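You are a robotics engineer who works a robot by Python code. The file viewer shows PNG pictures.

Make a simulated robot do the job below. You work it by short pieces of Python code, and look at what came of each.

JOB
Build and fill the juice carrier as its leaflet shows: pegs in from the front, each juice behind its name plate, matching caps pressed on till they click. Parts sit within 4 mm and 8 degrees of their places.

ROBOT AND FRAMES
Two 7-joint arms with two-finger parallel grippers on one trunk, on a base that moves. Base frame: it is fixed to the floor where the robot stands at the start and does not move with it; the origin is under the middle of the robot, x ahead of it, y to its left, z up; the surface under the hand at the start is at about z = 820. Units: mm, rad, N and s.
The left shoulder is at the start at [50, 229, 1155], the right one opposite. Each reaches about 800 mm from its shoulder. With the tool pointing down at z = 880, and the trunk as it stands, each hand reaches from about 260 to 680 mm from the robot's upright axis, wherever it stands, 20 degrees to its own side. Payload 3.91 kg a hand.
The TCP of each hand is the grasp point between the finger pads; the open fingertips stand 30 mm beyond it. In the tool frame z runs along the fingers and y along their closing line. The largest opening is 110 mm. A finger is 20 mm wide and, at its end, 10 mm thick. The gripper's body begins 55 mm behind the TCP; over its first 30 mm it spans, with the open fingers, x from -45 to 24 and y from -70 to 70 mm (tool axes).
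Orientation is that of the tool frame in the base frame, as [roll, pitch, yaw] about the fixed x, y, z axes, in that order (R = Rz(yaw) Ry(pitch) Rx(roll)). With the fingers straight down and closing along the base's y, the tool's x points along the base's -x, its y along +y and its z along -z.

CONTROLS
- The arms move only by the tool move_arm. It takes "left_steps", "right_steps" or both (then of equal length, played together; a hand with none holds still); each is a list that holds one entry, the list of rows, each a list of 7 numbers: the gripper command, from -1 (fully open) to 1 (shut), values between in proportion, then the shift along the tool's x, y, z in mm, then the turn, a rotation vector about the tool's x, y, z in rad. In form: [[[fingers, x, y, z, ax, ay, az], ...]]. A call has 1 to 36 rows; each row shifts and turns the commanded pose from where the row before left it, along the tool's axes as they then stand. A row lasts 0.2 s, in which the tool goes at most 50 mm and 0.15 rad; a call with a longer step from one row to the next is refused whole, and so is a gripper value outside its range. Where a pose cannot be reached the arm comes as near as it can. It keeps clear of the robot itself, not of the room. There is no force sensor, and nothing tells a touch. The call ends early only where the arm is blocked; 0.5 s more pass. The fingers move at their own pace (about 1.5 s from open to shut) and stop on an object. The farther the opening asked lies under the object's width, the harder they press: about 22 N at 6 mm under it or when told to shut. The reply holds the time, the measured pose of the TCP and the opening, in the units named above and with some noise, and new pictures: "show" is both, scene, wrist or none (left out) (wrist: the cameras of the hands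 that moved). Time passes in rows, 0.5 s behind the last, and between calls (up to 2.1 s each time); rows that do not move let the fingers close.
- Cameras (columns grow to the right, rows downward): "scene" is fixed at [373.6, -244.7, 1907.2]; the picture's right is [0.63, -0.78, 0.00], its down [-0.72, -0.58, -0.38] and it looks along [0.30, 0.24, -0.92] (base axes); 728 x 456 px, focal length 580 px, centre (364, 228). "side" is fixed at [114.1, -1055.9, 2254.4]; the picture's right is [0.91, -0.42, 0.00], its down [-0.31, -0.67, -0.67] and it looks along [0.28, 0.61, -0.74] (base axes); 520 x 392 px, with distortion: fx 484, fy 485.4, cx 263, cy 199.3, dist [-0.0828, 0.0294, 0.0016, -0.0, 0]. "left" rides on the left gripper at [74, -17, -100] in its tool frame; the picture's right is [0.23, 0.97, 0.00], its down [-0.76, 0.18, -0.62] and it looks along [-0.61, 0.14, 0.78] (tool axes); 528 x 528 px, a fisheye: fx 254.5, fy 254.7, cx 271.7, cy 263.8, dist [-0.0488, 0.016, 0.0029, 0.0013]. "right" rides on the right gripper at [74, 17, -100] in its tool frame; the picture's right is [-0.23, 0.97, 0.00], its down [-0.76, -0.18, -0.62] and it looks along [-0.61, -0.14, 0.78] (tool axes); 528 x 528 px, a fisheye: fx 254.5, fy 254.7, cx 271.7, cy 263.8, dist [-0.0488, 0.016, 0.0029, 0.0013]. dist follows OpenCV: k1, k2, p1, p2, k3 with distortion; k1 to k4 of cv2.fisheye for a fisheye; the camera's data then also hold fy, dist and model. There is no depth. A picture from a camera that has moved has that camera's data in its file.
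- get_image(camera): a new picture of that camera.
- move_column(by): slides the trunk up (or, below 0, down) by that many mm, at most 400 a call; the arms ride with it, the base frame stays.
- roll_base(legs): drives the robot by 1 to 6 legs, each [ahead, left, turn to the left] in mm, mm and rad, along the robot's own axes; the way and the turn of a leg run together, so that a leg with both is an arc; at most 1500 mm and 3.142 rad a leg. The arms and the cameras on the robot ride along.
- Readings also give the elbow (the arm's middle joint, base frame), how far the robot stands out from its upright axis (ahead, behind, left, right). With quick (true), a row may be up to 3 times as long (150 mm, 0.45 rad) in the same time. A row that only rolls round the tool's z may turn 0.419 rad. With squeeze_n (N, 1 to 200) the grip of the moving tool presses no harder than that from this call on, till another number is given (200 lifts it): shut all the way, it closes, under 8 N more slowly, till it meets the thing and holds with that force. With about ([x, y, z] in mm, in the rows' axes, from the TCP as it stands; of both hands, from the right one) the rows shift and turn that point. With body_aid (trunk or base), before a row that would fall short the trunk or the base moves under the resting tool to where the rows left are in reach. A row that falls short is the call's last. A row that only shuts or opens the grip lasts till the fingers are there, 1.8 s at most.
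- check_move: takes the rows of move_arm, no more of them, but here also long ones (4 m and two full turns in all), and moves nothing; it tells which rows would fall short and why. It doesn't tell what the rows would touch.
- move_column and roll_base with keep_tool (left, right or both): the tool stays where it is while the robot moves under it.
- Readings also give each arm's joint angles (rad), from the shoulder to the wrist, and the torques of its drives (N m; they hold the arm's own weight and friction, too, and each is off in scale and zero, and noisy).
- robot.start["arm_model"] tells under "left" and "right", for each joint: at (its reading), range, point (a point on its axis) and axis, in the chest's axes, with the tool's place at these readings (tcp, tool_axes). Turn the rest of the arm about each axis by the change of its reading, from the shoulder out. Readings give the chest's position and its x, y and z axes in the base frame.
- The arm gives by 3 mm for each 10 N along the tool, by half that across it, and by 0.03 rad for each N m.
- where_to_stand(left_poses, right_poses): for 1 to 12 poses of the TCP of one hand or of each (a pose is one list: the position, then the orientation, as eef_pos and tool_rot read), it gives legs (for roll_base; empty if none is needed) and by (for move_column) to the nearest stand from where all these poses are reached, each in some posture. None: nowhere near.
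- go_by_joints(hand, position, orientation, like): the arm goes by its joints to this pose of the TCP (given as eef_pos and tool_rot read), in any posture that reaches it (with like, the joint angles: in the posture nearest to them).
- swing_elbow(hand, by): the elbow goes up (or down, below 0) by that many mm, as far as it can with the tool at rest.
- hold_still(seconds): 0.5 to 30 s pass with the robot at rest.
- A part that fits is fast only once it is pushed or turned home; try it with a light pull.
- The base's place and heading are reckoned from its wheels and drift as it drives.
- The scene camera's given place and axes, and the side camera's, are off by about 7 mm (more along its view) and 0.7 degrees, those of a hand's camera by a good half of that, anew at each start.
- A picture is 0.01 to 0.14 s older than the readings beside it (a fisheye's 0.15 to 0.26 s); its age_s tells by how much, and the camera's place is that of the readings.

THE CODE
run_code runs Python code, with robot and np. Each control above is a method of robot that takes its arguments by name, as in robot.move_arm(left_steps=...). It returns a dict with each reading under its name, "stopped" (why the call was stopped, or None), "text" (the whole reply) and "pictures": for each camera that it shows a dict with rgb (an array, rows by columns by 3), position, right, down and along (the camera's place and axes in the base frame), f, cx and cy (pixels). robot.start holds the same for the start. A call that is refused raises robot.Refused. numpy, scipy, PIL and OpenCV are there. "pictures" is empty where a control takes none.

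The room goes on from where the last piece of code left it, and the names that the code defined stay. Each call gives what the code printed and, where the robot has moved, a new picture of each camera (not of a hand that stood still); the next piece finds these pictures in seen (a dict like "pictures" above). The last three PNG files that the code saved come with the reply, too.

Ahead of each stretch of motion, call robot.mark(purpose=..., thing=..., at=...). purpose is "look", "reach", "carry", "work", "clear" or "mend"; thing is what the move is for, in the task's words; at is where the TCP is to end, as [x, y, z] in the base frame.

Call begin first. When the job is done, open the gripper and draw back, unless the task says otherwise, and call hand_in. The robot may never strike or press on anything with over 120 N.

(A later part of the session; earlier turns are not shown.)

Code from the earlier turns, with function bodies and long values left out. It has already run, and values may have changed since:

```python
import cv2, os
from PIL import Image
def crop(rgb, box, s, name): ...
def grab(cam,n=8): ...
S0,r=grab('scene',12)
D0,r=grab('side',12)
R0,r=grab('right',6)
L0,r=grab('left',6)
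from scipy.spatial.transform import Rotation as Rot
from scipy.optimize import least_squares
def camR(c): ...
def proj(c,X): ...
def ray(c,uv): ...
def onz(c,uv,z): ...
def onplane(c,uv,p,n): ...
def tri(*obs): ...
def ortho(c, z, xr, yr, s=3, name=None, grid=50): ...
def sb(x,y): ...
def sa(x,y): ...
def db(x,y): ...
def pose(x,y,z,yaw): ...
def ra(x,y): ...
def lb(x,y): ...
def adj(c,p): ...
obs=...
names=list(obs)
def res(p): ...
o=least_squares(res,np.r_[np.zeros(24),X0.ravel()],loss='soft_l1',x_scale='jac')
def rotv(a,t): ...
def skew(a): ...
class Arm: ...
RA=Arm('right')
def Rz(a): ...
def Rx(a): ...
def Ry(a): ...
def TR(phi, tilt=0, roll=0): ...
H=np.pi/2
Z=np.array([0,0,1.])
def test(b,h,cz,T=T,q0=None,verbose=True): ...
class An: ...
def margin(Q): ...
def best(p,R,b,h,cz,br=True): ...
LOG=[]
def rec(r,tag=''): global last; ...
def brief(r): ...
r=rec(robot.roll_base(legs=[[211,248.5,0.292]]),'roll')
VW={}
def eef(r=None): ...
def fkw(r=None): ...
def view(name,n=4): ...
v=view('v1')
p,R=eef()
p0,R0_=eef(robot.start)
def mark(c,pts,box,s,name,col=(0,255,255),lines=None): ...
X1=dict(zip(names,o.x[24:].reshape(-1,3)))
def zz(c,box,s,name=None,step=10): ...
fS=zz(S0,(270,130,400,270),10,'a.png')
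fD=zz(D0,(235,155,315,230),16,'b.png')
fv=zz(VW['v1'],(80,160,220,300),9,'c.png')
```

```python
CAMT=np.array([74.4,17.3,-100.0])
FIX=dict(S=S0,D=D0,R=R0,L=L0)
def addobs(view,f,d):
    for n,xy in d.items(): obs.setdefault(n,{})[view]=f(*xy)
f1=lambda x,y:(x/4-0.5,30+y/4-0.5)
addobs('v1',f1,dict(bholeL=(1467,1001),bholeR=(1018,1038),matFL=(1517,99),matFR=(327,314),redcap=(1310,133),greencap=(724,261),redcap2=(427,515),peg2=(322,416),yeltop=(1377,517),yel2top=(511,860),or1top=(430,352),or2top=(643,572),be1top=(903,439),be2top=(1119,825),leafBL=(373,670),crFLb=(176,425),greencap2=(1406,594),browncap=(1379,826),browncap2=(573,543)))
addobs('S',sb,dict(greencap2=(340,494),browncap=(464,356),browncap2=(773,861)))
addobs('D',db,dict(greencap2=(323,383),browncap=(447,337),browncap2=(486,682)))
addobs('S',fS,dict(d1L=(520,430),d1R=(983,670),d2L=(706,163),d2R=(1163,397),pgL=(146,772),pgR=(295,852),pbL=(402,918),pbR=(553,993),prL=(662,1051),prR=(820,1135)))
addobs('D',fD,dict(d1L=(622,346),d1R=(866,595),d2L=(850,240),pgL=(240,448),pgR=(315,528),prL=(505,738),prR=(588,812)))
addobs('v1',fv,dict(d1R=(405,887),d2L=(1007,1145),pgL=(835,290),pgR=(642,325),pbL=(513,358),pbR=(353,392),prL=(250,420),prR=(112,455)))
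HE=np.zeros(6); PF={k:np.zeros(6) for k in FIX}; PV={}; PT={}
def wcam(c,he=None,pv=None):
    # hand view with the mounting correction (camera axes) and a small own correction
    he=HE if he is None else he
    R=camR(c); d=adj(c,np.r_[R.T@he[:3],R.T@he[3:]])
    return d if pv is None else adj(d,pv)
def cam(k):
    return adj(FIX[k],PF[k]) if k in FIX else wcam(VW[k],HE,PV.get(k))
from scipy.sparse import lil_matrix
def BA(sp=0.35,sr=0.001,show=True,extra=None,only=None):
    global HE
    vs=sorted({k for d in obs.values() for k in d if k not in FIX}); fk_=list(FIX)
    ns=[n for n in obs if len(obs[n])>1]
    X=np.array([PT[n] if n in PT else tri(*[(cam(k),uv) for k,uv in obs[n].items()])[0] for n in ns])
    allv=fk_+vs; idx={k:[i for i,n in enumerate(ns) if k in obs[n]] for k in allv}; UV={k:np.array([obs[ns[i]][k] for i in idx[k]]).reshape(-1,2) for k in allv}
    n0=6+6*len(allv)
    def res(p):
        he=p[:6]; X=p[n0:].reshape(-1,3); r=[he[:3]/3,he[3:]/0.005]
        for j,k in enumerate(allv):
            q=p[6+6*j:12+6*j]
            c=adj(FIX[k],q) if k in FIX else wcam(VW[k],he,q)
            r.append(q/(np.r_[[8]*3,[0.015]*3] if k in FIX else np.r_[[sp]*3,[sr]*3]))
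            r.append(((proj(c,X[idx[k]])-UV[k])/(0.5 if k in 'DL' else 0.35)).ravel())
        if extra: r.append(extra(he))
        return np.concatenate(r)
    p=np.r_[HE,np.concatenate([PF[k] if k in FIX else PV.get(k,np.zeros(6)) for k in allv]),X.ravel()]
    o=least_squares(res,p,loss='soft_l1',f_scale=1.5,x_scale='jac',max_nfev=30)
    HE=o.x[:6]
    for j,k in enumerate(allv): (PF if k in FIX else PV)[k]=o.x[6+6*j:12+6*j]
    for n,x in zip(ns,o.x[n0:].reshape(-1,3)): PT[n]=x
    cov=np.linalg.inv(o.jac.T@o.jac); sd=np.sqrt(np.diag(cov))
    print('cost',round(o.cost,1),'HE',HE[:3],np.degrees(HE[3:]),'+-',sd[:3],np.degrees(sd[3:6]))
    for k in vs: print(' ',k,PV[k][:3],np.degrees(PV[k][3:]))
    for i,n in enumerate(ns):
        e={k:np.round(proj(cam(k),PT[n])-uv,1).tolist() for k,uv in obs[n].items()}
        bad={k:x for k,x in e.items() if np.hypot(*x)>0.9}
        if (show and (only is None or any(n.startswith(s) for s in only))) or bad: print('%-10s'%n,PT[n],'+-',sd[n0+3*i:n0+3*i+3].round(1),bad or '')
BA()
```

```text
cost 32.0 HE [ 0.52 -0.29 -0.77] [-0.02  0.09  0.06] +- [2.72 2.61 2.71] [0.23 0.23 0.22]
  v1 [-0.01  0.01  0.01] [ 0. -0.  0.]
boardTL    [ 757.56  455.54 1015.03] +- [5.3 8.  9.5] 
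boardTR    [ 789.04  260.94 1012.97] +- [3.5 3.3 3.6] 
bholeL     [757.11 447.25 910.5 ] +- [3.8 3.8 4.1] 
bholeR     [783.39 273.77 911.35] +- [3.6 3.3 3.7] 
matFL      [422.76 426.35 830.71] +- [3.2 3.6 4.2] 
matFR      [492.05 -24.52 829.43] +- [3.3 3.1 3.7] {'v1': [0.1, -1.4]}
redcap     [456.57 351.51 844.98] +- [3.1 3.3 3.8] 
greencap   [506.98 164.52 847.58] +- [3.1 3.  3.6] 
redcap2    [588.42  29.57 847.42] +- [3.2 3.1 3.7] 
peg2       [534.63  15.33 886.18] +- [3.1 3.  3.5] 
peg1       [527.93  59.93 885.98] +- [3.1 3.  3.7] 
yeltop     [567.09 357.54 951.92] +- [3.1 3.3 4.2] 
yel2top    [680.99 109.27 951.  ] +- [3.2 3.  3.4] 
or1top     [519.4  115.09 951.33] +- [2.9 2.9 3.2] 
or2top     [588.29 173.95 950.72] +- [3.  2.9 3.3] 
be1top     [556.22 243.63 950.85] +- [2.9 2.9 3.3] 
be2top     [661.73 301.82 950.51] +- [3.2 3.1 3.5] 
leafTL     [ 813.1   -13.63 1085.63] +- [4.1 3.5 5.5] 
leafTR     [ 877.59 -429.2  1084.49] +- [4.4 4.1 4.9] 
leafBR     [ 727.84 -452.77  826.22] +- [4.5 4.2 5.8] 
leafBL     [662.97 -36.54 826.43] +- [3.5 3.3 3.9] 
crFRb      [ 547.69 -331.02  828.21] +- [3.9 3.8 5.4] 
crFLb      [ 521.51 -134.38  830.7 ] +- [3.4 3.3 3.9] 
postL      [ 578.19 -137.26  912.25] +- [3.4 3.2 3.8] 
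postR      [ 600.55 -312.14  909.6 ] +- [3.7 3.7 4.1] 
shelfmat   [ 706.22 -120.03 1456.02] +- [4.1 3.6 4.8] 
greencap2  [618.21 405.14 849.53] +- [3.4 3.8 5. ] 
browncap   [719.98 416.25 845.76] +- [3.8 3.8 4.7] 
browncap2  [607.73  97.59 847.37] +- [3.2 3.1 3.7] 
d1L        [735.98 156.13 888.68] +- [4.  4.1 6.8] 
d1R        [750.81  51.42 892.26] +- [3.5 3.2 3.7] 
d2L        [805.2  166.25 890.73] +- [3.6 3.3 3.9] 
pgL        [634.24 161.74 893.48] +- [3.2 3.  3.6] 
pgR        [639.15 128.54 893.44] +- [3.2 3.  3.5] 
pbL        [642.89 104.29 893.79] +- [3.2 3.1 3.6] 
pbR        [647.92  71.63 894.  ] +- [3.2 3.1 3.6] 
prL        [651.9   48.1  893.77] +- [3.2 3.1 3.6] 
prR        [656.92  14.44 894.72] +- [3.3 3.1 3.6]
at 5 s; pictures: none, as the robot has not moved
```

```python
from scipy.spatial.transform import Slerp
def G(w): return float(np.clip(1-w/55.,-1,1))
def campose(c):
    # tool pose implied by the nominal camera data
    R=camR(c).T@NOM; return c['position']-R@CAMT,R
NOM=np.array([[-0.2270,0.9739,0.0],[-0.7615,-0.1775,-0.6234],[-0.6071,-0.1415,0.7819]]); u_,s_,vt_=np.linalg.svd(NOM); NOM=u_@vt_
CMD=[eef()[0],TR(0.2865)]; GRIP=[-1.0]
def path(wps,start=None,v=42,w=0.13,rnd=60,ease=True):
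    # wps: (pos,R,grip or None); corners are rounded
    p0,R0=start or CMD
    P=[np.array(p0,float)]+[np.array(x[0],float) for x in wps]; Rs=[R0]+[x[1] for x in wps]
    gs=[GRIP[0]]
    for x in wps: gs.append(gs[-1] if len(x)<3 or x[2] is None else x[2])
    L=[max(np.linalg.norm(P[i+1]-P[i])/v,Rot.from_matrix(Rs[i].T@Rs[i+1]).magnitude()/w,1e-3) for i in range(len(P)-1)]
    s=np.r_[0,np.cumsum(L)]; sl=Slerp(s,Rot.from_matrix(np.array(Rs))); P=np.array(P)
    def pos(t):
        for i in range(1,len(P)-1):
            a=min(rnd/max(np.linalg.norm(P[i]-P[i-1]),1e-6),0.5)*L[i-1]; b=min(rnd/max(np.linalg.norm(P[i+1]-P[i]),1e-6),0.5)*L[i]
            if s[i]-a<t<s[i]+b:
                A=P[i]+(P[i-1]-P[i])*a/L[i-1]; B=P[i]+(P[i+1]-P[i])*b/L[i]
                k=0.5*(t-s[i]+a)/a if t<s[i] else 0.5+0.5*(t-s[i])/b
                return (1-k)**2*A+2*k*(1-k)*P[i]+k*k*B
        return np.array([np.interp(t,s,P[:,j]) for j in range(3)])
    if ease and s[-1]>1.2:
        n=int(np.ceil(s[-1]+1.3)); d=np.ones(n); d[0]=0.55; d[-1]=0.4; d[-2]=min(d[-2],0.8)
    else: n=max(1,int(np.ceil(s[-1]-1e-6))); d=np.ones(n)
    ts=np.minimum(np.cumsum(d)/d.sum()*s[-1],s[-1])
    return [(pos(t),sl(t).as_matrix(),gs[min(np.searchsorted(s,t-1e-9),len(gs)-1)]) for t in ts]
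def rows(tr,start=None):
    p,R=start or CMD; out=[]
    for q,Q,g in tr:
        out.append([float(g)]+[float(x) for x in R.T@(q-p)]+[float(x) for x in Rot.from_matrix(R.T@Q).as_rotvec()]); p,R=q,Q
    return out
def play(tr,tag='',quiet=False,**kw):
    while tr:
        part,tr=tr[:36],tr[36:]
        r=rec(robot.move_arm(right_steps=[rows(part)],show='none',**kw),tag)
        if r['stopped']:
            print('STOPPED',r['text']); CMD[:]=eef(); GRIP[0]=part[-1][2]; raise RuntimeError('stopped')
        CMD[:]=part[-1][:2]; GRIP[0]=part[-1][2]; LOG[-1][1]['cmd']=(CMD[0].copy(),CMD[1].copy())
    if not quiet: stat(tag)
    return r
def nowcam():
    return robot.get_image(camera='right')['pictures']['right']
def stat(tag=''):
    p,R=eef(); pc,Rc=campose(nowcam())
    print('%s t=%.1f cmd'%(tag,last['clock']),CMD[0],'read-cmd',p-CMD[0],np.degrees(Rot.from_matrix(R@CMD[1].T).as_rotvec()),'cam-cmd',pc-CMD[0],np.degrees(Rot.from_matrix(Rc@CMD[1].T).as_rotvec()),'w',last['right_gripper_width'])
    print('    q',np.array(last['right_joint angles']),'tau',np.array(last['right_joint torques']),'elbow',last['right_elbow'],'chest z',last['chest position'][2])
def go(wps,tag='',v=42,w=0.13,rnd=60,ease=True,quiet=False,**kw): return play(path(wps,v=v,w=w,rnd=rnd,ease=ease),tag,quiet,**kw)
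def grip(g,tag='grip',**kw): return play([(CMD[0],CMD[1],g)],tag,**kw)
def chk(tr,start=None):
    pre=[] if start is None else [(start[0],start[1],GRIP[0])]
    tr=pre+tr
    if len(tr)>36: tr=[tr[int(i)] for i in np.linspace(0,len(tr)-1,36)]
    print('check:',robot.check_move(right_steps=[rows(tr)])['text'])
# ---- clearance model
def boxpts(lo,hi,d=8):
    ax=[np.linspace(a,b,max(2,int((b-a)/d)+1)) for a,b in zip(lo,hi)]
    g=np.stack(np.meshgrid(*ax,indexing='ij'),-1).reshape(-1,3)
    return g[((g==lo)|(g==hi)).any(1)]
def handpts(w):
    d={}
    d['fing']=np.vstack([boxpts([-10,w/2,5],[10,w/2+10,30],5),boxpts([-10,-w/2-10,5],[10,-w/2,30],5),boxpts([-10,w/2,-55],[10,w/2+16,5],6),boxpts([-10,-w/2-16,-55],[10,-w/2,5],6)])
    d['body']=boxpts([-45,-70,-85],[24,70,-55]); d['up']=np.vstack([boxpts([-50,-72,-125],[35,72,-85],12),boxpts([-50,-50,-245],[50,50,-125],14)])
    d['cam']=np.vstack([boxpts([60,-3,-135],[105,40,-88]),boxpts([30,0,-150],[80,25,-120],12)])
    return d
def sd_box(c,R,h):
    def f(X):
        q=np.abs((X-c)@R)-h; return np.linalg.norm(np.maximum(q,0),axis=1)+np.minimum(q.max(1),0)
    return f
def sd_cyl(c,r,z0,z1):
    def f(X):
        q=np.c_[np.hypot(X[:,0]-c[0],X[:,1]-c[1])-r,np.abs(X[:,2]-(z0+z1)/2)-(z1-z0)/2]; return np.linalg.norm(np.maximum(q,0),axis=1)+np.minimum(q.max(1),0)
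    return f
def sd_bottle(c,top=951):
    a=sd_cyl(c,22,top-125,top-32); b=sd_cyl(c,14,top-40,top); return lambda X:np.minimum(a(X),b(X))
def sd_wall(a,b,z0,th):
    a=np.array(a,float);b=np.array(b,float); d=b-a; z1=(a[2]+b[2])/2; an=np.arctan2(d[1],d[0])
    return sd_box(np.r_[(a+b)[:2]/2,(z0+z1)/2],Rz(an),np.array([np.hypot(d[0],d[1])/2,th/2,(z1-z0)/2]))
OB={}
def mkleaf():
    a,b,c,d=[PT[k] for k in ('leafBL','leafBR','leafTR','leafTL')]
    e1=(b-a+c-d)/2; e2=(d-a+c-b)/2; l1=np.linalg.norm(e1); e1/=l1; e2-=e1*(e1@e2); l2=np.linalg.norm(e2); e2/=l2
    OB['leaflet']=sd_box((a+b+c+d)/4,np.array([e1,e2,np.cross(e1,e2)]).T,np.array([l1/2,l2/2,2]))
mkleaf()
for n in ['yeltop','yel2top','or1top','or2top','be1top','be2top']: OB[n]=sd_bottle(PT[n])
OB['board']=sd_wall(PT['boardTL'],PT['boardTR'],825,8)
OB['plates']=sd_wall(PT['pgL'],PT['prR'],825,6)
OB['d1']=sd_wall(PT['d1L'],PT['d1R'],825,6); OB['d2']=sd_wall(PT['d2L'],PT['d2L']+PT['d1R']-PT['d1L'],825,6)
OB['pegs']=sd_wall(PT['peg1']+[0,15,0],PT['peg2']-[0,15,0],825,28)
OB['table']=sd_box(np.array([760,0,800]),Rz(0.148),np.array([330,700,25]))
OB['shelf']=sd_box(np.array([860,0,1430]),Rz(0.148),np.array([205,800,25]))
OB['crate']=sd_box(np.array([605,-222,855]),Rz(0.13),np.array([66,90,32])); OB['posts']=sd_box(np.array([605,-222,875]),Rz(0.13),np.array([16,100,52]))
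def clear(tr,w,held=None,skip=(),thr=25,start=None):
    hp=handpts(w)
    if held is not None: hp['held']=held
    out={}; p0,R0=start or CMD; dense=[]
    for p,R,g in tr:
        dense+=[((p+p0)/2,R0@Rot.from_rotvec(Rot.from_matrix(R0.T@R).as_rotvec()/2).as_matrix()),(p,R)]; p0,R0=p,R
    for i,(p,R) in enumerate(dense):
        for k,X in hp.items():
            Xw=X@R.T+p
            for n,f in OB.items():
                if n in skip: continue
                d=f(Xw).min()
                if d<thr and d<out.get((k,n),(1e9,))[0]: out[(k,n)]=(round(d,1),i//2)
    print('rows',len(tr),'near:',{a+'/'+b:(float(x[0]),x[1]) for (a,b),x in out.items()})
psi=0.148; U=Rz(psi)[:,0]; V=Rz(psi)[:,1]
d1=(PT['d1L']+PT['d1R'])/2
Rp=TR(psi-H)
tr=path([([d1[0]-25,d1[1]+25,1065],TR(psi-H+0.25),G(32)),([d1[0],d1[1],985],Rp,G(32))],rnd=40)
clear(tr,60); chk(tr)
clear([(np.r_[d1[:2],905],Rp,0)],32,start=(np.r_[d1[:2],985],Rp))
```

```text
rows 15 near: {'fing/yel2top': (8.4, 14)}
check: every row is in reach
rows 1 near: {'fing/yel2top': (7.3, 0), 'fing/d1': (12.9, 0), 'body/yel2top': (9.0, 0)}
at 5 s; pictures: scene, side
```

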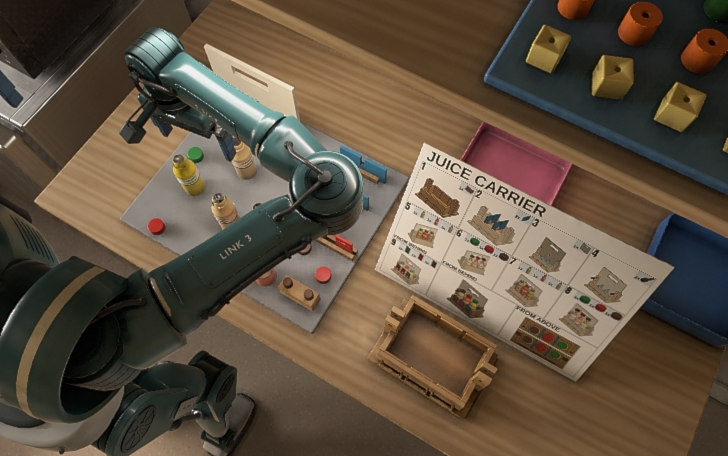

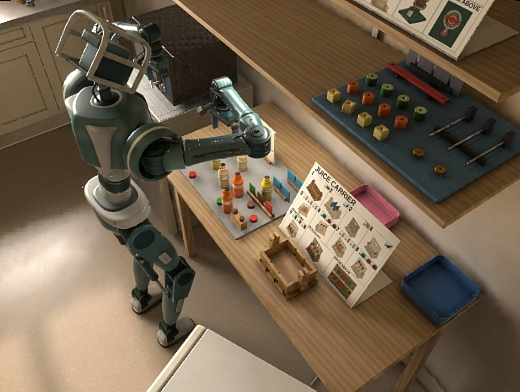

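```python
robot.mark(purpose='reach',thing='first divider',at=[float(d1[0]),float(d1[1]),905])
go([([d1[0]-25,d1[1]+25,1065],TR(psi-H+0.25),G(24)),([d1[0],d1[1],990],Rp,G(24))],'hover d1',rnd=40)
v=view('v2')
mark(wcam(v),list(PT.values()),(60,0,528,340),3.4,'a.png');
```

```text
hover d1 t=8.3 cmd [743.39 103.77 990.  ] read-cmd [-0.09  1.73 -2.1 ] [0.   0.38 0.01] cam-cmd [ 1.25  0.73 -1.62] [-0.03  0.34  0.05] w 23.8
    q [ 1.42  0.96 -1.6   1.54 -1.65  1.42 -0.85] tau [14.06  0.92  5.74  0.67  0.13 -0.07 -0.01] elbow [537.5, -108.1, 1222.8] chest z 1257.9
at 8 s; pictures: scene, right, side, a.png
```

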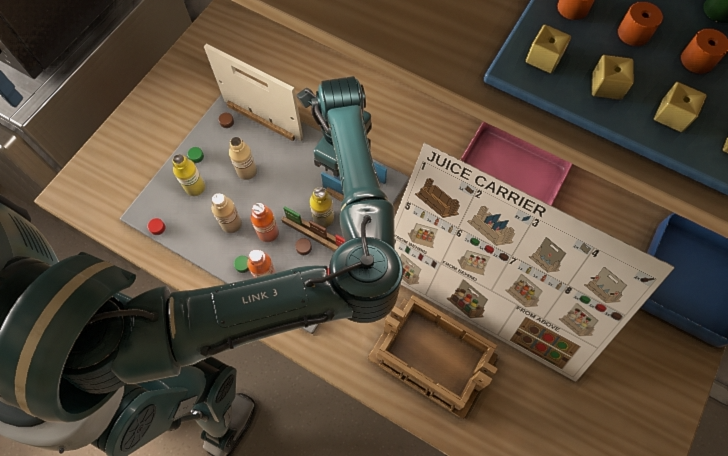

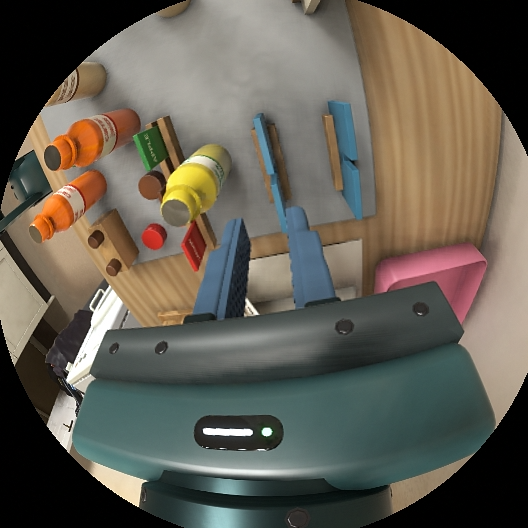

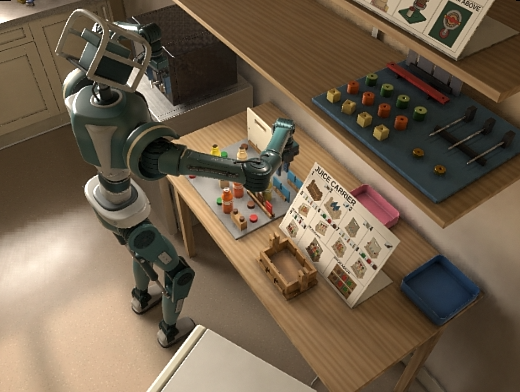

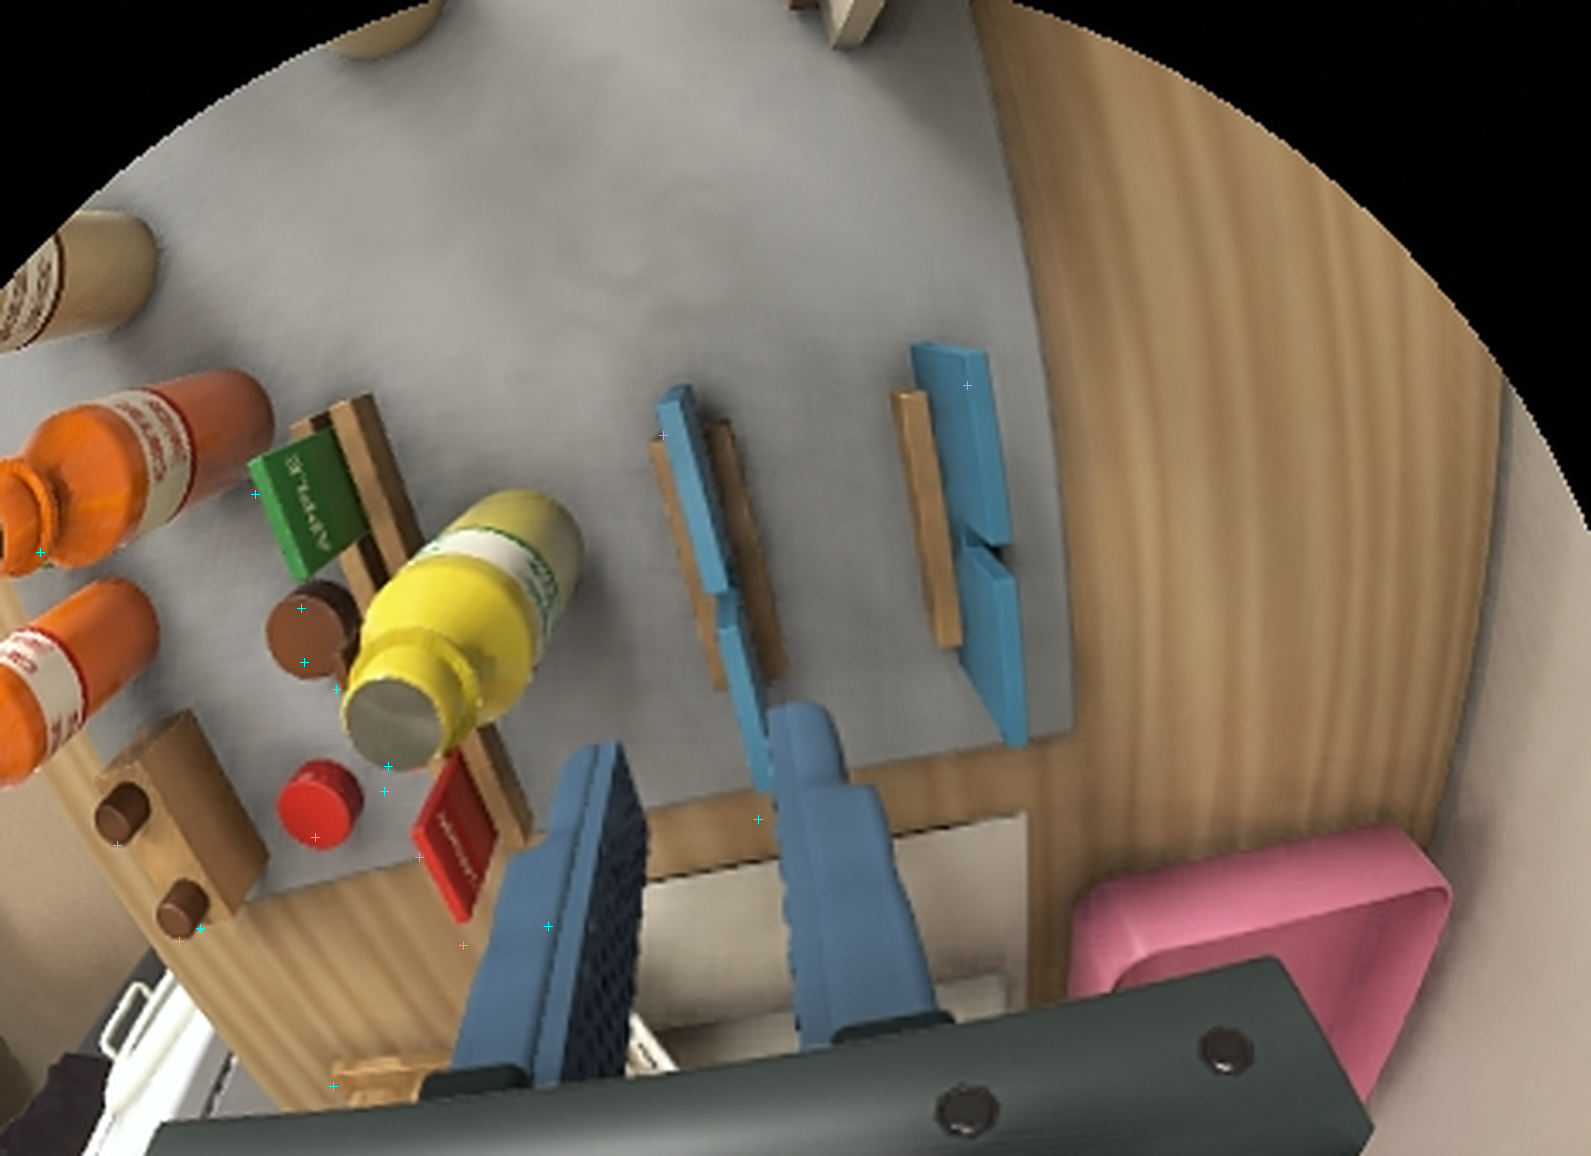

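```python
f2=lambda x,y:(60+x/3.4-0.5,y/3.4-0.5)
addobs('v2',f2,dict(browncap2=(302,634),redcap2=(311,813),peg1=(113,822),peg2=(176,916),yel2top=(392,724),pgL=(255,463),pgR=(298,580),prL=(419,834),prR=(462,919),d1L=(669,405),d1R=(765,790),d2L=(977,353),d2R=(1016,744),matBR=(1075,731)))
obs['or2top']['v2']=(53.0,157.0); obs['or1top']['v2']=(34.5,233.5)
addobs('S',sb,dict(matBR=(1192,589)))
def toolcam(he=None):
    c=dict(VW['v1']); c['position']=CAMT.copy(); c['right'],c['down'],c['along']=NOM
    return wcam(c,he)
FING=[([10,-55.05,30],fv(878,668)),([-10,-55.05,30],fv(980,870)),([10,55.05,30],f1(1437,668)),([-10,55.05,30],f1(1440,775)),([10,-11.9,30],f2(618,743)),([-10,-11.9,30],f2(649,838)),([10,11.9,30],f2(771,708))]
for X,uv in FING: print(X,proj(toolcam(np.zeros(6)),np.array(X,float))-uv)
BA()
for X,uv in FING: print(X,proj(toolcam(),np.array(X,float))-uv)
fa=zz(VW['v2'],(200,90,380,270),8,'a.png'); fb=zz(VW['v2'],(20,110,240,300),7,'b.png')
```

```text
[10, -55.05, 30] [ 5.5  -0.53]
[-10, -55.05, 30] [6.12 1.72]
[10, 55.05, 30] [ 2.3  -0.05]
[-10, 55.05, 30] [3.07 2.38]
[10, -11.9, 30] [ 6.55 -0.62]
[-10, -11.9, 30] [ 6.33 -0.9 ]
[10, 11.9, 30] [1.94 1.28]
cost 52.2 HE [4.26 1.98 1.  ] [-0.31  0.22  0.  ] +- [1.16 1.98 2.21] [0.14 0.18 0.19]
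  v1 [-0.01  0.04 -0.21] [ 0.03  0.01 -0.05]
  v2 [-0.   -0.03  0.21] [-0.01  0.02  0.05]
boardTL    [ 763.5   462.74 1013.22] +- [4.3 7.5 9.4] 
boardTR    [ 794.69  265.53 1012.49] +- [1.6 1.5 3.5] 
bholeL     [763.05 453.49 909.37] +- [2.  2.1 3.9] 
bholeR     [789.49 278.58 910.29] +- [1.5 1.2 3.6] 
matFL      [426.55 431.67 828.26] +- [1.5 1.8 4.1] 
matFR      [496.72 -21.88 826.19] +- [1.1 1.  3.6] {'v1': [0.1, -1.5]}
redcap     [460.57 356.49 842.35] +- [1.2 1.3 3.7] 
greencap   [511.49 168.35 844.8 ] +- [0.8 0.7 3.5] 
redcap2    [593.09  33.17 845.62] +- [0.8 0.8 3.5] 
peg2       [539.43  18.48 883.06] +- [0.8 0.8 3.3] 
peg1       [532.35  63.07 883.82] +- [0.8 0.7 3.3] 
yeltop     [571.3  362.63 950.23] +- [1.2 1.5 4.1] 
yel2top    [686.72 112.7  948.93] +- [0.7 0.7 3.2] 
or1top     [523.55 118.76 949.17] +- [0.6 0.6 3.1] 
or2top     [593.38 177.18 947.91] +- [0.6 0.6 3.1] {'D': [0.8, 0.6]}
be1top     [560.46 247.81 949.02] +- [0.8 0.8 3.2] 
be2top     [666.75 306.6  949.16] +- [1.1 1.1 3.4] 
leafTL     [ 818.29  -11.25 1085.98] +- [2.9 2.  5.5] 
leafTR     [ 882.88 -429.05 1085.29] +- [3.2 2.8 4.5] 
leafBR     [ 733.82 -452.32  824.87] +- [2.9 2.8 5.3] 
leafBL     [668.79 -33.77 823.85] +- [1.1 1.1 3.6] 
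crFRb      [ 552.7  -330.1   826.19] +- [2.2 2.2 5.2] 
crFLb      [ 526.48 -132.4   827.38] +- [1.3 1.4 3.6] 
postL      [ 583.08 -135.38  909.62] +- [1.4 1.3 3.5] 
postR      [ 605.78 -311.35  906.67] +- [2.  2.1 3.7] 
shelfmat   [ 708.99 -119.08 1457.68] +- [3.5 2.5 4.9] 
greencap2  [623.33 410.95 847.25] +- [1.5 2.  4.9] 
browncap   [725.95 422.33 843.9 ] +- [1.9 2.  4.5] 
browncap2  [612.66 101.61 845.55] +- [0.7 0.6 3.5] 
d1L        [741.5  159.02 889.02] +- [0.9 0.8 3.6] 
d1R        [757.01  54.82 890.5 ] +- [1.  1.  3.4] 
d2L        [811.63 170.21 889.68] +- [1.3 1.1 3.7] 
d2R        [826.61  65.44 889.56] +- [1.3 1.2 3.5] 
pgL        [639.   165.41 892.37] +- [0.7 0.6 3.3] 
pgR        [643.68 131.9  892.98] +- [0.6 0.6 3.3] 
pbL        [648.13 107.8  891.92] +- [0.9 0.8 3.5] 
pbR        [653.22  74.94 892.1 ] +- [0.8 0.8 3.4] 
prL        [657.19  50.71 892.43] +- [0.7 0.8 3.3] 
prR        [662.16  17.72 892.68] +- [0.8 0.9 3.3] 
matBR      [869.17  37.48 831.23] +- [1.6 1.5 3.9] 
[10, -55.05, 30] [-2.07 -4.94]
[-10, -55.05, 30] [-1.23 -2.6 ]
[10, 55.05, 30] [-5.13 -5.58]
[-10, 55.05, 30] [-3.83 -2.65]
[10, -11.9, 30] [-1.88 -5.55]
[-10, -11.9, 30] [-1.64 -5.59]
[10, 11.9, 30] [-6.5  -3.93]
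at 8 s; pictures: a.png, b.png
```

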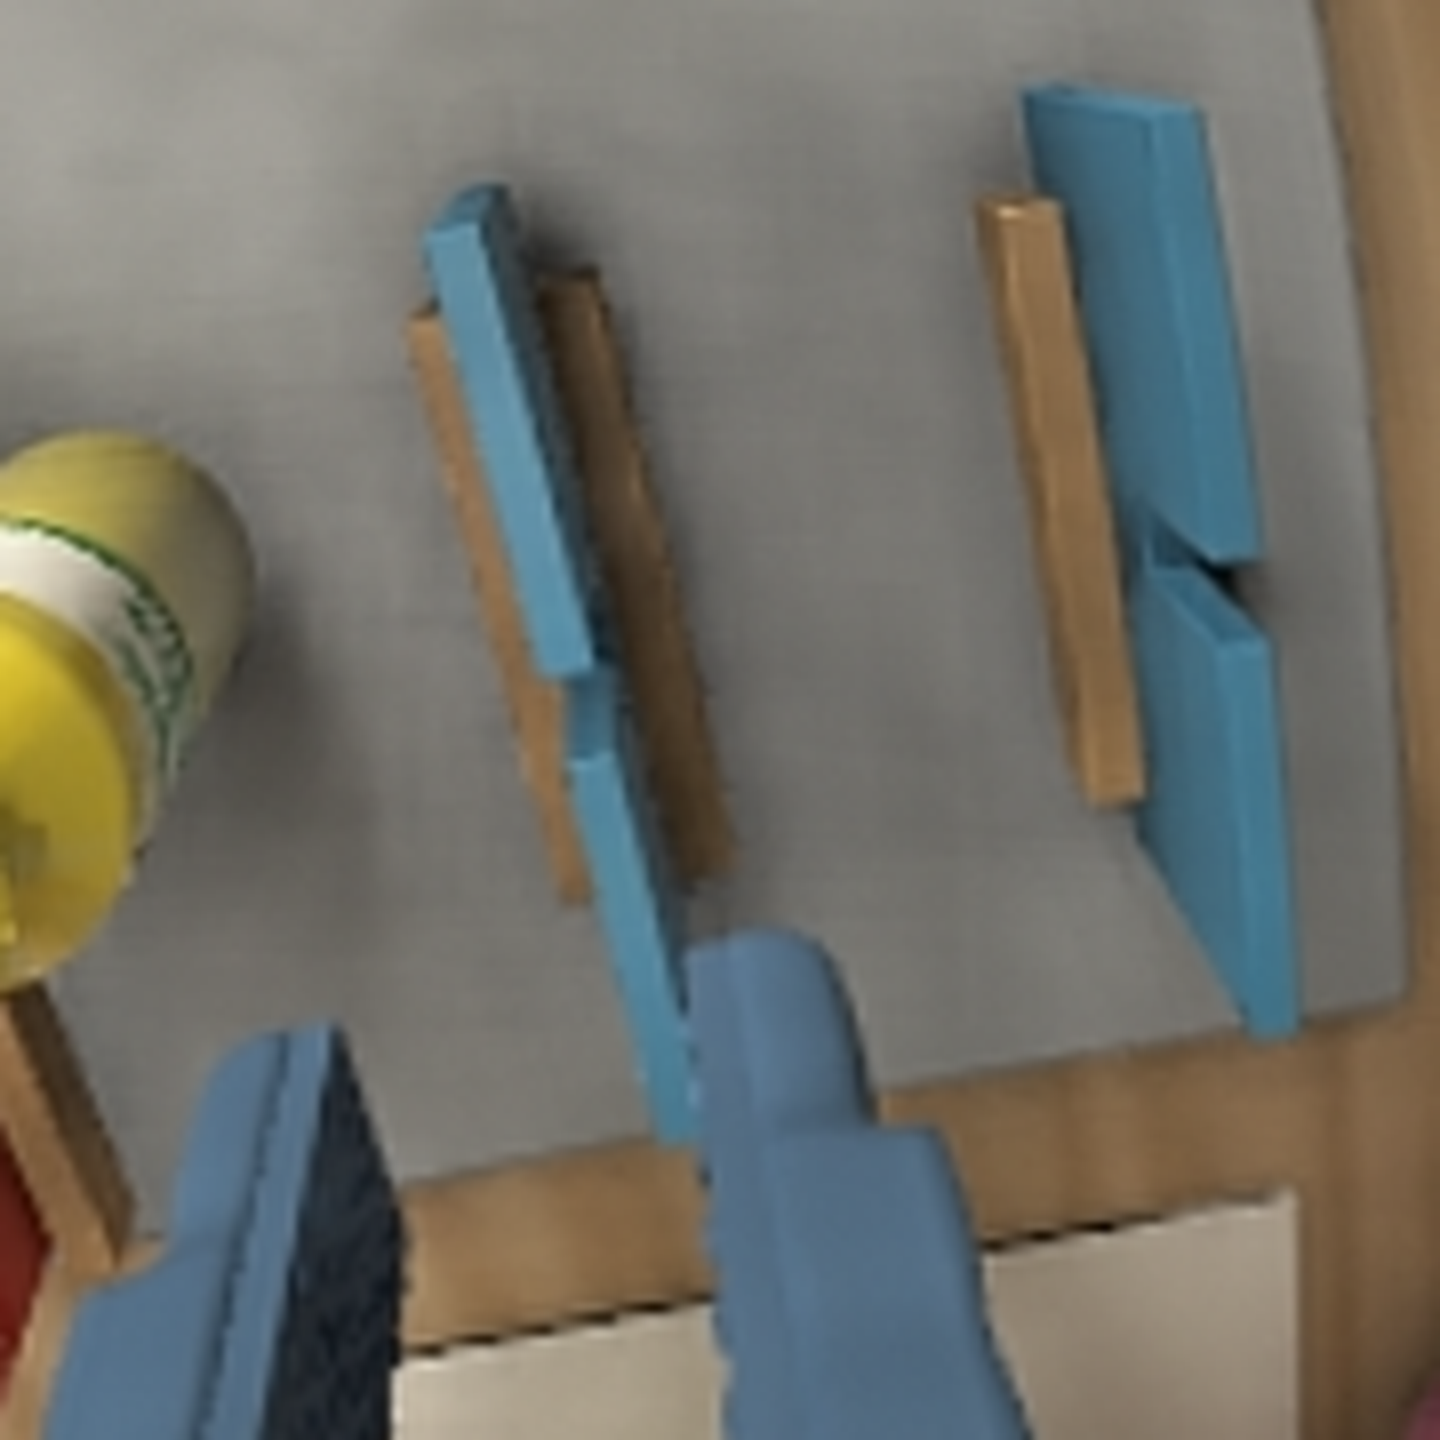

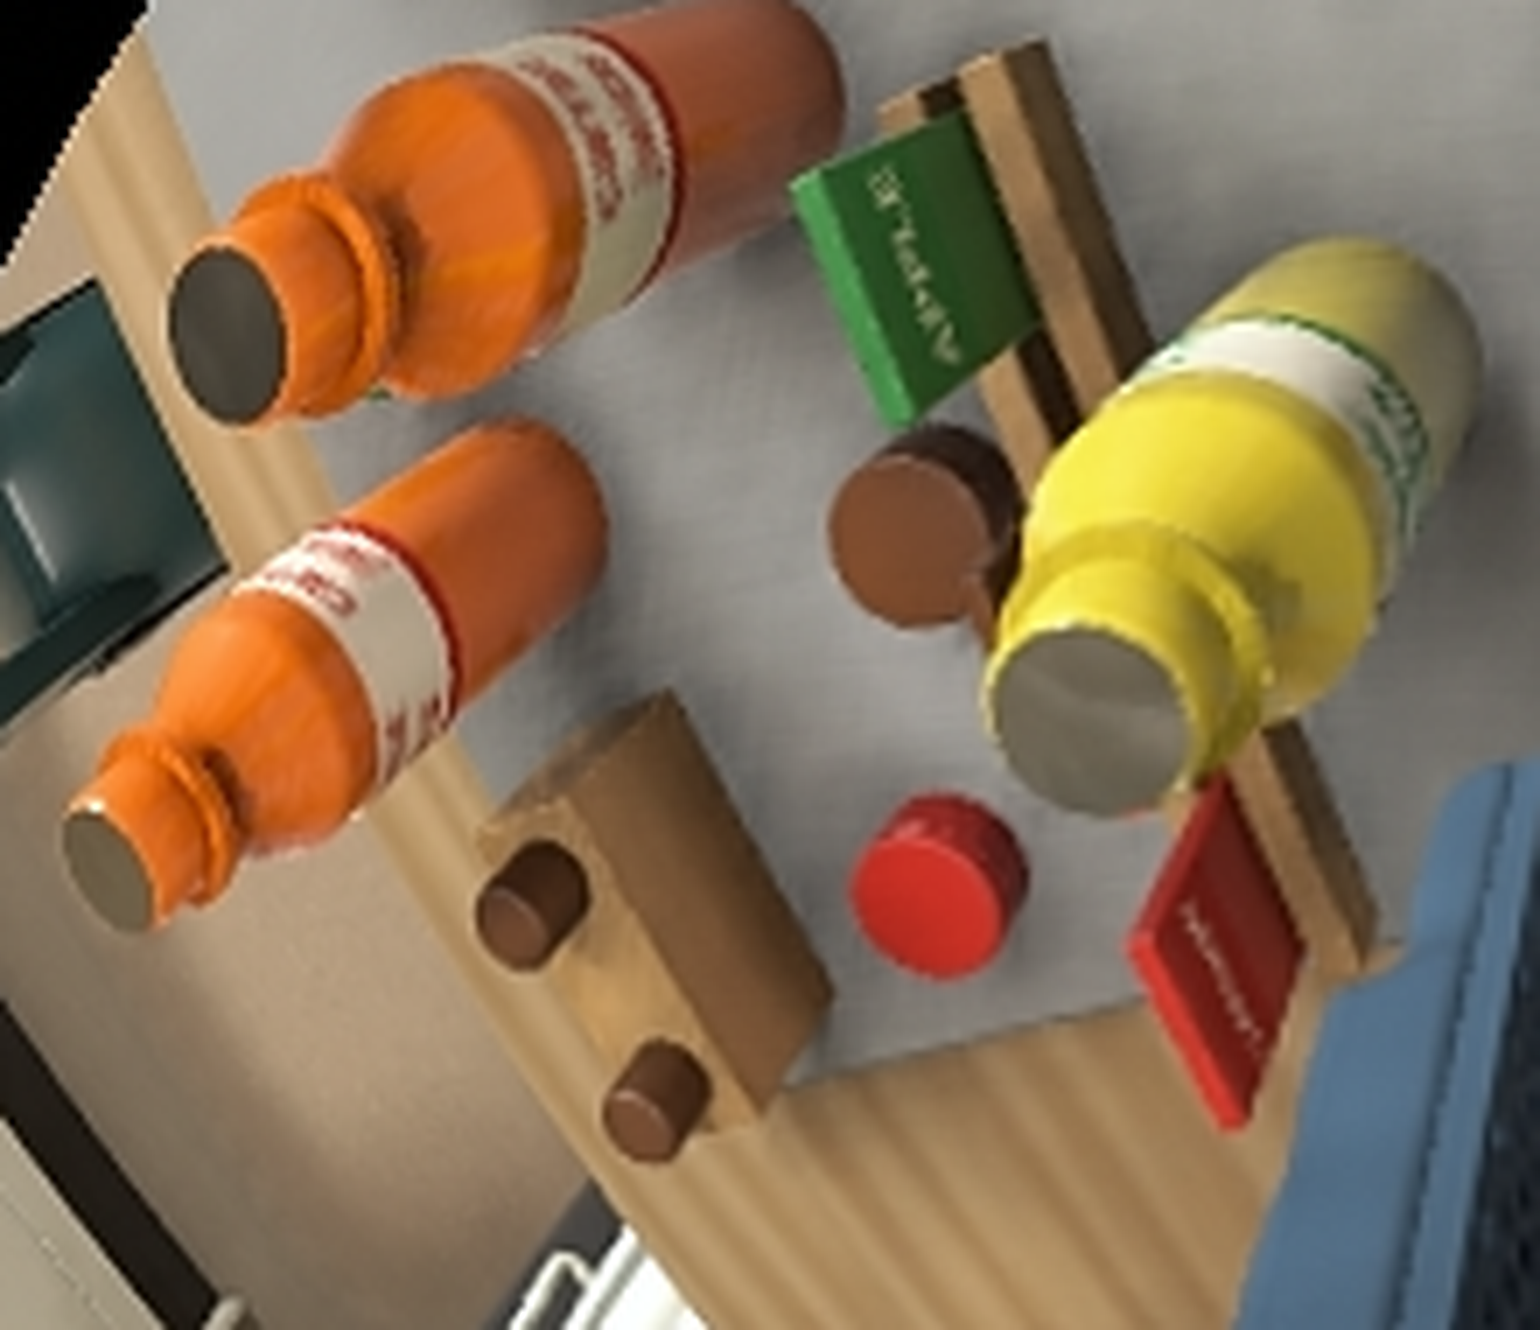

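```python
addobs('v2',fa,dict(d1L=(456,232),d1R=(692,1140),d2L=(1176,108),d2R=(1275,1034)))
addobs('v2',fb,dict(browncap2=(908,539),redcap2=(927,907),peg1=(513,925),peg2=(641,1118),yel2top=(1090,720),or2top=(227,335),or1top=(109,870),pgL=(803,180),pgR=(905,423),prL=(1139,946),prR=(1234,1129)))
FO=[(1,-1,110.1,fv(878,668)),(-1,-1,110.1,fv(980,870)),(1,1,110.1,f1(1437,668)),(-1,1,110.1,f1(1440,775)),(1,-1,23.8,fa(335,1022)),(-1,-1,23.8,fa(408,1245)),(1,1,23.8,fa(685,950))]
def fres(he,full=False):
    c=toolcam(he)
    def rr(n):
        X=np.array([[sx*(10+n[1]),sy*(w/2+n[0]),30+n[2]] for sx,sy,w,uv in FO])
        return np.r_[((proj(c,X)-np.array([f[3] for f in FO]))/0.7).ravel(),n/[2,1.5,0.8]]
    r0=rr(np.zeros(3)); J=np.array([rr(e)-r0 for e in np.eye(3)]).T
    n=-np.linalg.lstsq(J,r0,rcond=None)[0]
    if full: print('nuisance',n,rr(n)[:-3].reshape(-1,2)*0.7)
    return rr(n)
BA(extra=fres); fres(HE,True);
```

```text
cost 54.8 HE [ 1.85 -0.26  2.25] [-0.26  0.46 -0.18] +- [0.5  0.64 1.16] [0.14 0.17 0.14]
  v1 [-0.    0.53 -0.24] [ 0.07  0.   -0.01]
  v2 [-0.02 -0.51  0.28] [-0.03  0.03  0.05]
boardTL    [ 759.44  460.61 1013.4 ] +- [4.1 7.3 8.8] 
boardTR    [ 792.23  265.83 1011.16] +- [1.3 1.3 2. ] 
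bholeL     [759.51 452.4  908.86] +- [1.6 1.5 2.3] 
bholeR     [786.89 278.77 909.4 ] +- [1.1 0.9 1.8] 
matFL      [425.02 429.19 827.83] +- [1.1 1.5 2.5] 
matFR      [497.38 -21.56 825.2 ] +- [1.1 0.9 1.8] {'v1': [0.1, -1.5]}
redcap     [459.3  354.51 841.98] +- [0.9 1.  1.8] 
greencap   [511.02 167.72 844.14] +- [0.8 0.8 1.6] 
redcap2    [593.31  33.31 844.18] +- [0.7 0.8 1.6] 
peg2       [539.52  18.95 882.23] +- [0.8 0.8 1.5] 
peg1       [532.29  63.12 882.8 ] +- [0.8 0.8 1.5] 
yeltop     [569.34 360.78 949.97] +- [1.  1.2 2.8] 
yel2top    [685.64 113.54 947.5 ] +- [0.5 0.7 1.3] 
or1top     [523.55 118.34 947.57] +- [0.6 0.7 1.3] 
or2top     [592.21 177.1  947.28] +- [0.5 0.6 1.3] {'D': [0.8, 0.5]}
be1top     [559.32 246.84 948.13] +- [0.6 0.6 1.5] 
be2top     [664.57 305.83 948.35] +- [0.9 0.7 1.7] 
leafTL     [ 817.1   -9.4 1084.6] +- [2.7 1.9 4.8] 
leafTR     [ 884.51 -424.89 1082.62] +- [2.8 2.2 3.8] 
leafBR     [ 736.27 -449.16  822.39] +- [2.5 2.1 4.6] 
leafBL     [668.73 -32.48 822.77] +- [1.  1.  1.9] 
crFRb      [ 554.94 -328.26  823.97] +- [1.9 1.6 4.4] 
crFLb      [ 527.69 -131.42  826.09] +- [1.2 1.1 1.9] 
postL      [ 583.98 -134.13  908.21] +- [1.4 1.1 2.2] 
postR      [ 607.61 -309.21  904.96] +- [1.7 1.6 2.5] 
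shelfmat   [ 707.88 -117.57 1456.08] +- [3.4 2.5 4.3] 
greencap2  [620.97 409.63 846.65] +- [1.3 1.8 3.6] 
browncap   [722.99 421.5  843.31] +- [1.7 1.6 3.1] 
browncap2  [612.37 101.47 844.12] +- [0.6 0.7 1.6] 
d1L        [739.76 159.9  887.96] +- [0.5 0.7 1.9] 
d1R        [756.66  55.97 888.98] +- [0.6 0.9 1.7] 
d2L        [809.01 171.47 888.61] +- [0.8 0.8 2.1] 
d2R        [825.08  66.96 888.78] +- [0.8 1.1 1.8] 
pgL        [637.8  165.96 891.66] +- [0.6 0.6 1.5] 
pgR        [643.37 132.05 890.72] +- [0.5 0.7 1.5] 
pbL        [647.3  108.24 890.86] +- [0.8 0.9 1.8] 
pbR        [652.56  75.59 890.96] +- [0.7 0.8 1.7] 
prL        [656.19  52.05 891.64] +- [0.6 0.8 1.5] 
prR        [661.75  18.41 891.93] +- [0.7 0.9 1.5] 
matBR      [867.42  39.42 830.04] +- [1.1 1.3 2.2] 
nuisance [ 0.46 -0.65 -0.36] [[-0.74 -0.54]
 [-0.63  0.36]
 [-0.06 -0.44]
 [ 0.56  0.61]
 [ 0.45  0.11]
 [-0.07 -1.51]
 [-0.73  0.34]]
at 8 s; pictures: none, as the robot has not moved
```

```python
psi=0.158; U=Rz(psi)[:,0]; V=Rz(psi)[:,1]
def truepose(k):
    c=adj(VW[k],PV.get(k,np.zeros(6))); return campose(c)
def setbias(p,R):
    global BP,BR
    BP=p-CMD[0]; BR=R@CMD[1].T
def aim(p,R,g=None): return (np.array(p,float)-BP,BR.T@R,g)
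setbias(*truepose('v2')); print(BP,np.degrees(Rot.from_matrix(BR).as_rotvec()))
d1=(PT['d1L']+PT['d1R'])/2; Rp=TR(psi-H)
go([aim([d1[0],d1[1],950],Rp),aim([d1[0],d1[1],901],Rp)],'down d1',v=30)
v=view('v3')
def divlines(c,top,an,L=105.3,h=60,t=6):
    a=Rz(an)[:,1]; n=Rz(an)[:,0]; c=np.r_[c[:2],top]; o=[]
    for s in (-1,1): o.append([c+a*L/2+s*n*t/2,c-a*L/2+s*n*t/2,c-a*L/2+s*n*t/2-h*Z,c+a*L/2+s*n*t/2-h*Z,c+a*L/2+s*n*t/2])
    return o
mark(wcam(v),list(PT.values()),(100,20,440,350),4.4,'a.png',lines=divlines(d1,d1[2],psi));
```

```text
[ 1.23  0.16 -1.3 ] [-0.06  0.37  0.1 ]
down d1 t=9.6 cmd [746.98 107.77 902.3 ] read-cmd [-1.08  1.33  1.1 ] [-0.1  -0.08  0.11] cam-cmd [-0.53  0.3  -0.65] [-0.19  0.03  0.12] w 23.8
    q [ 1.26  0.88 -1.64  1.42 -1.73  1.24 -0.87] tau [13.96  1.54  5.39  1.09  0.12 -0.11  0.04] elbow [542.4, -89.6, 1193.1] chest z 1257.8
at 10 s; pictures: scene, right, side, a.png
```

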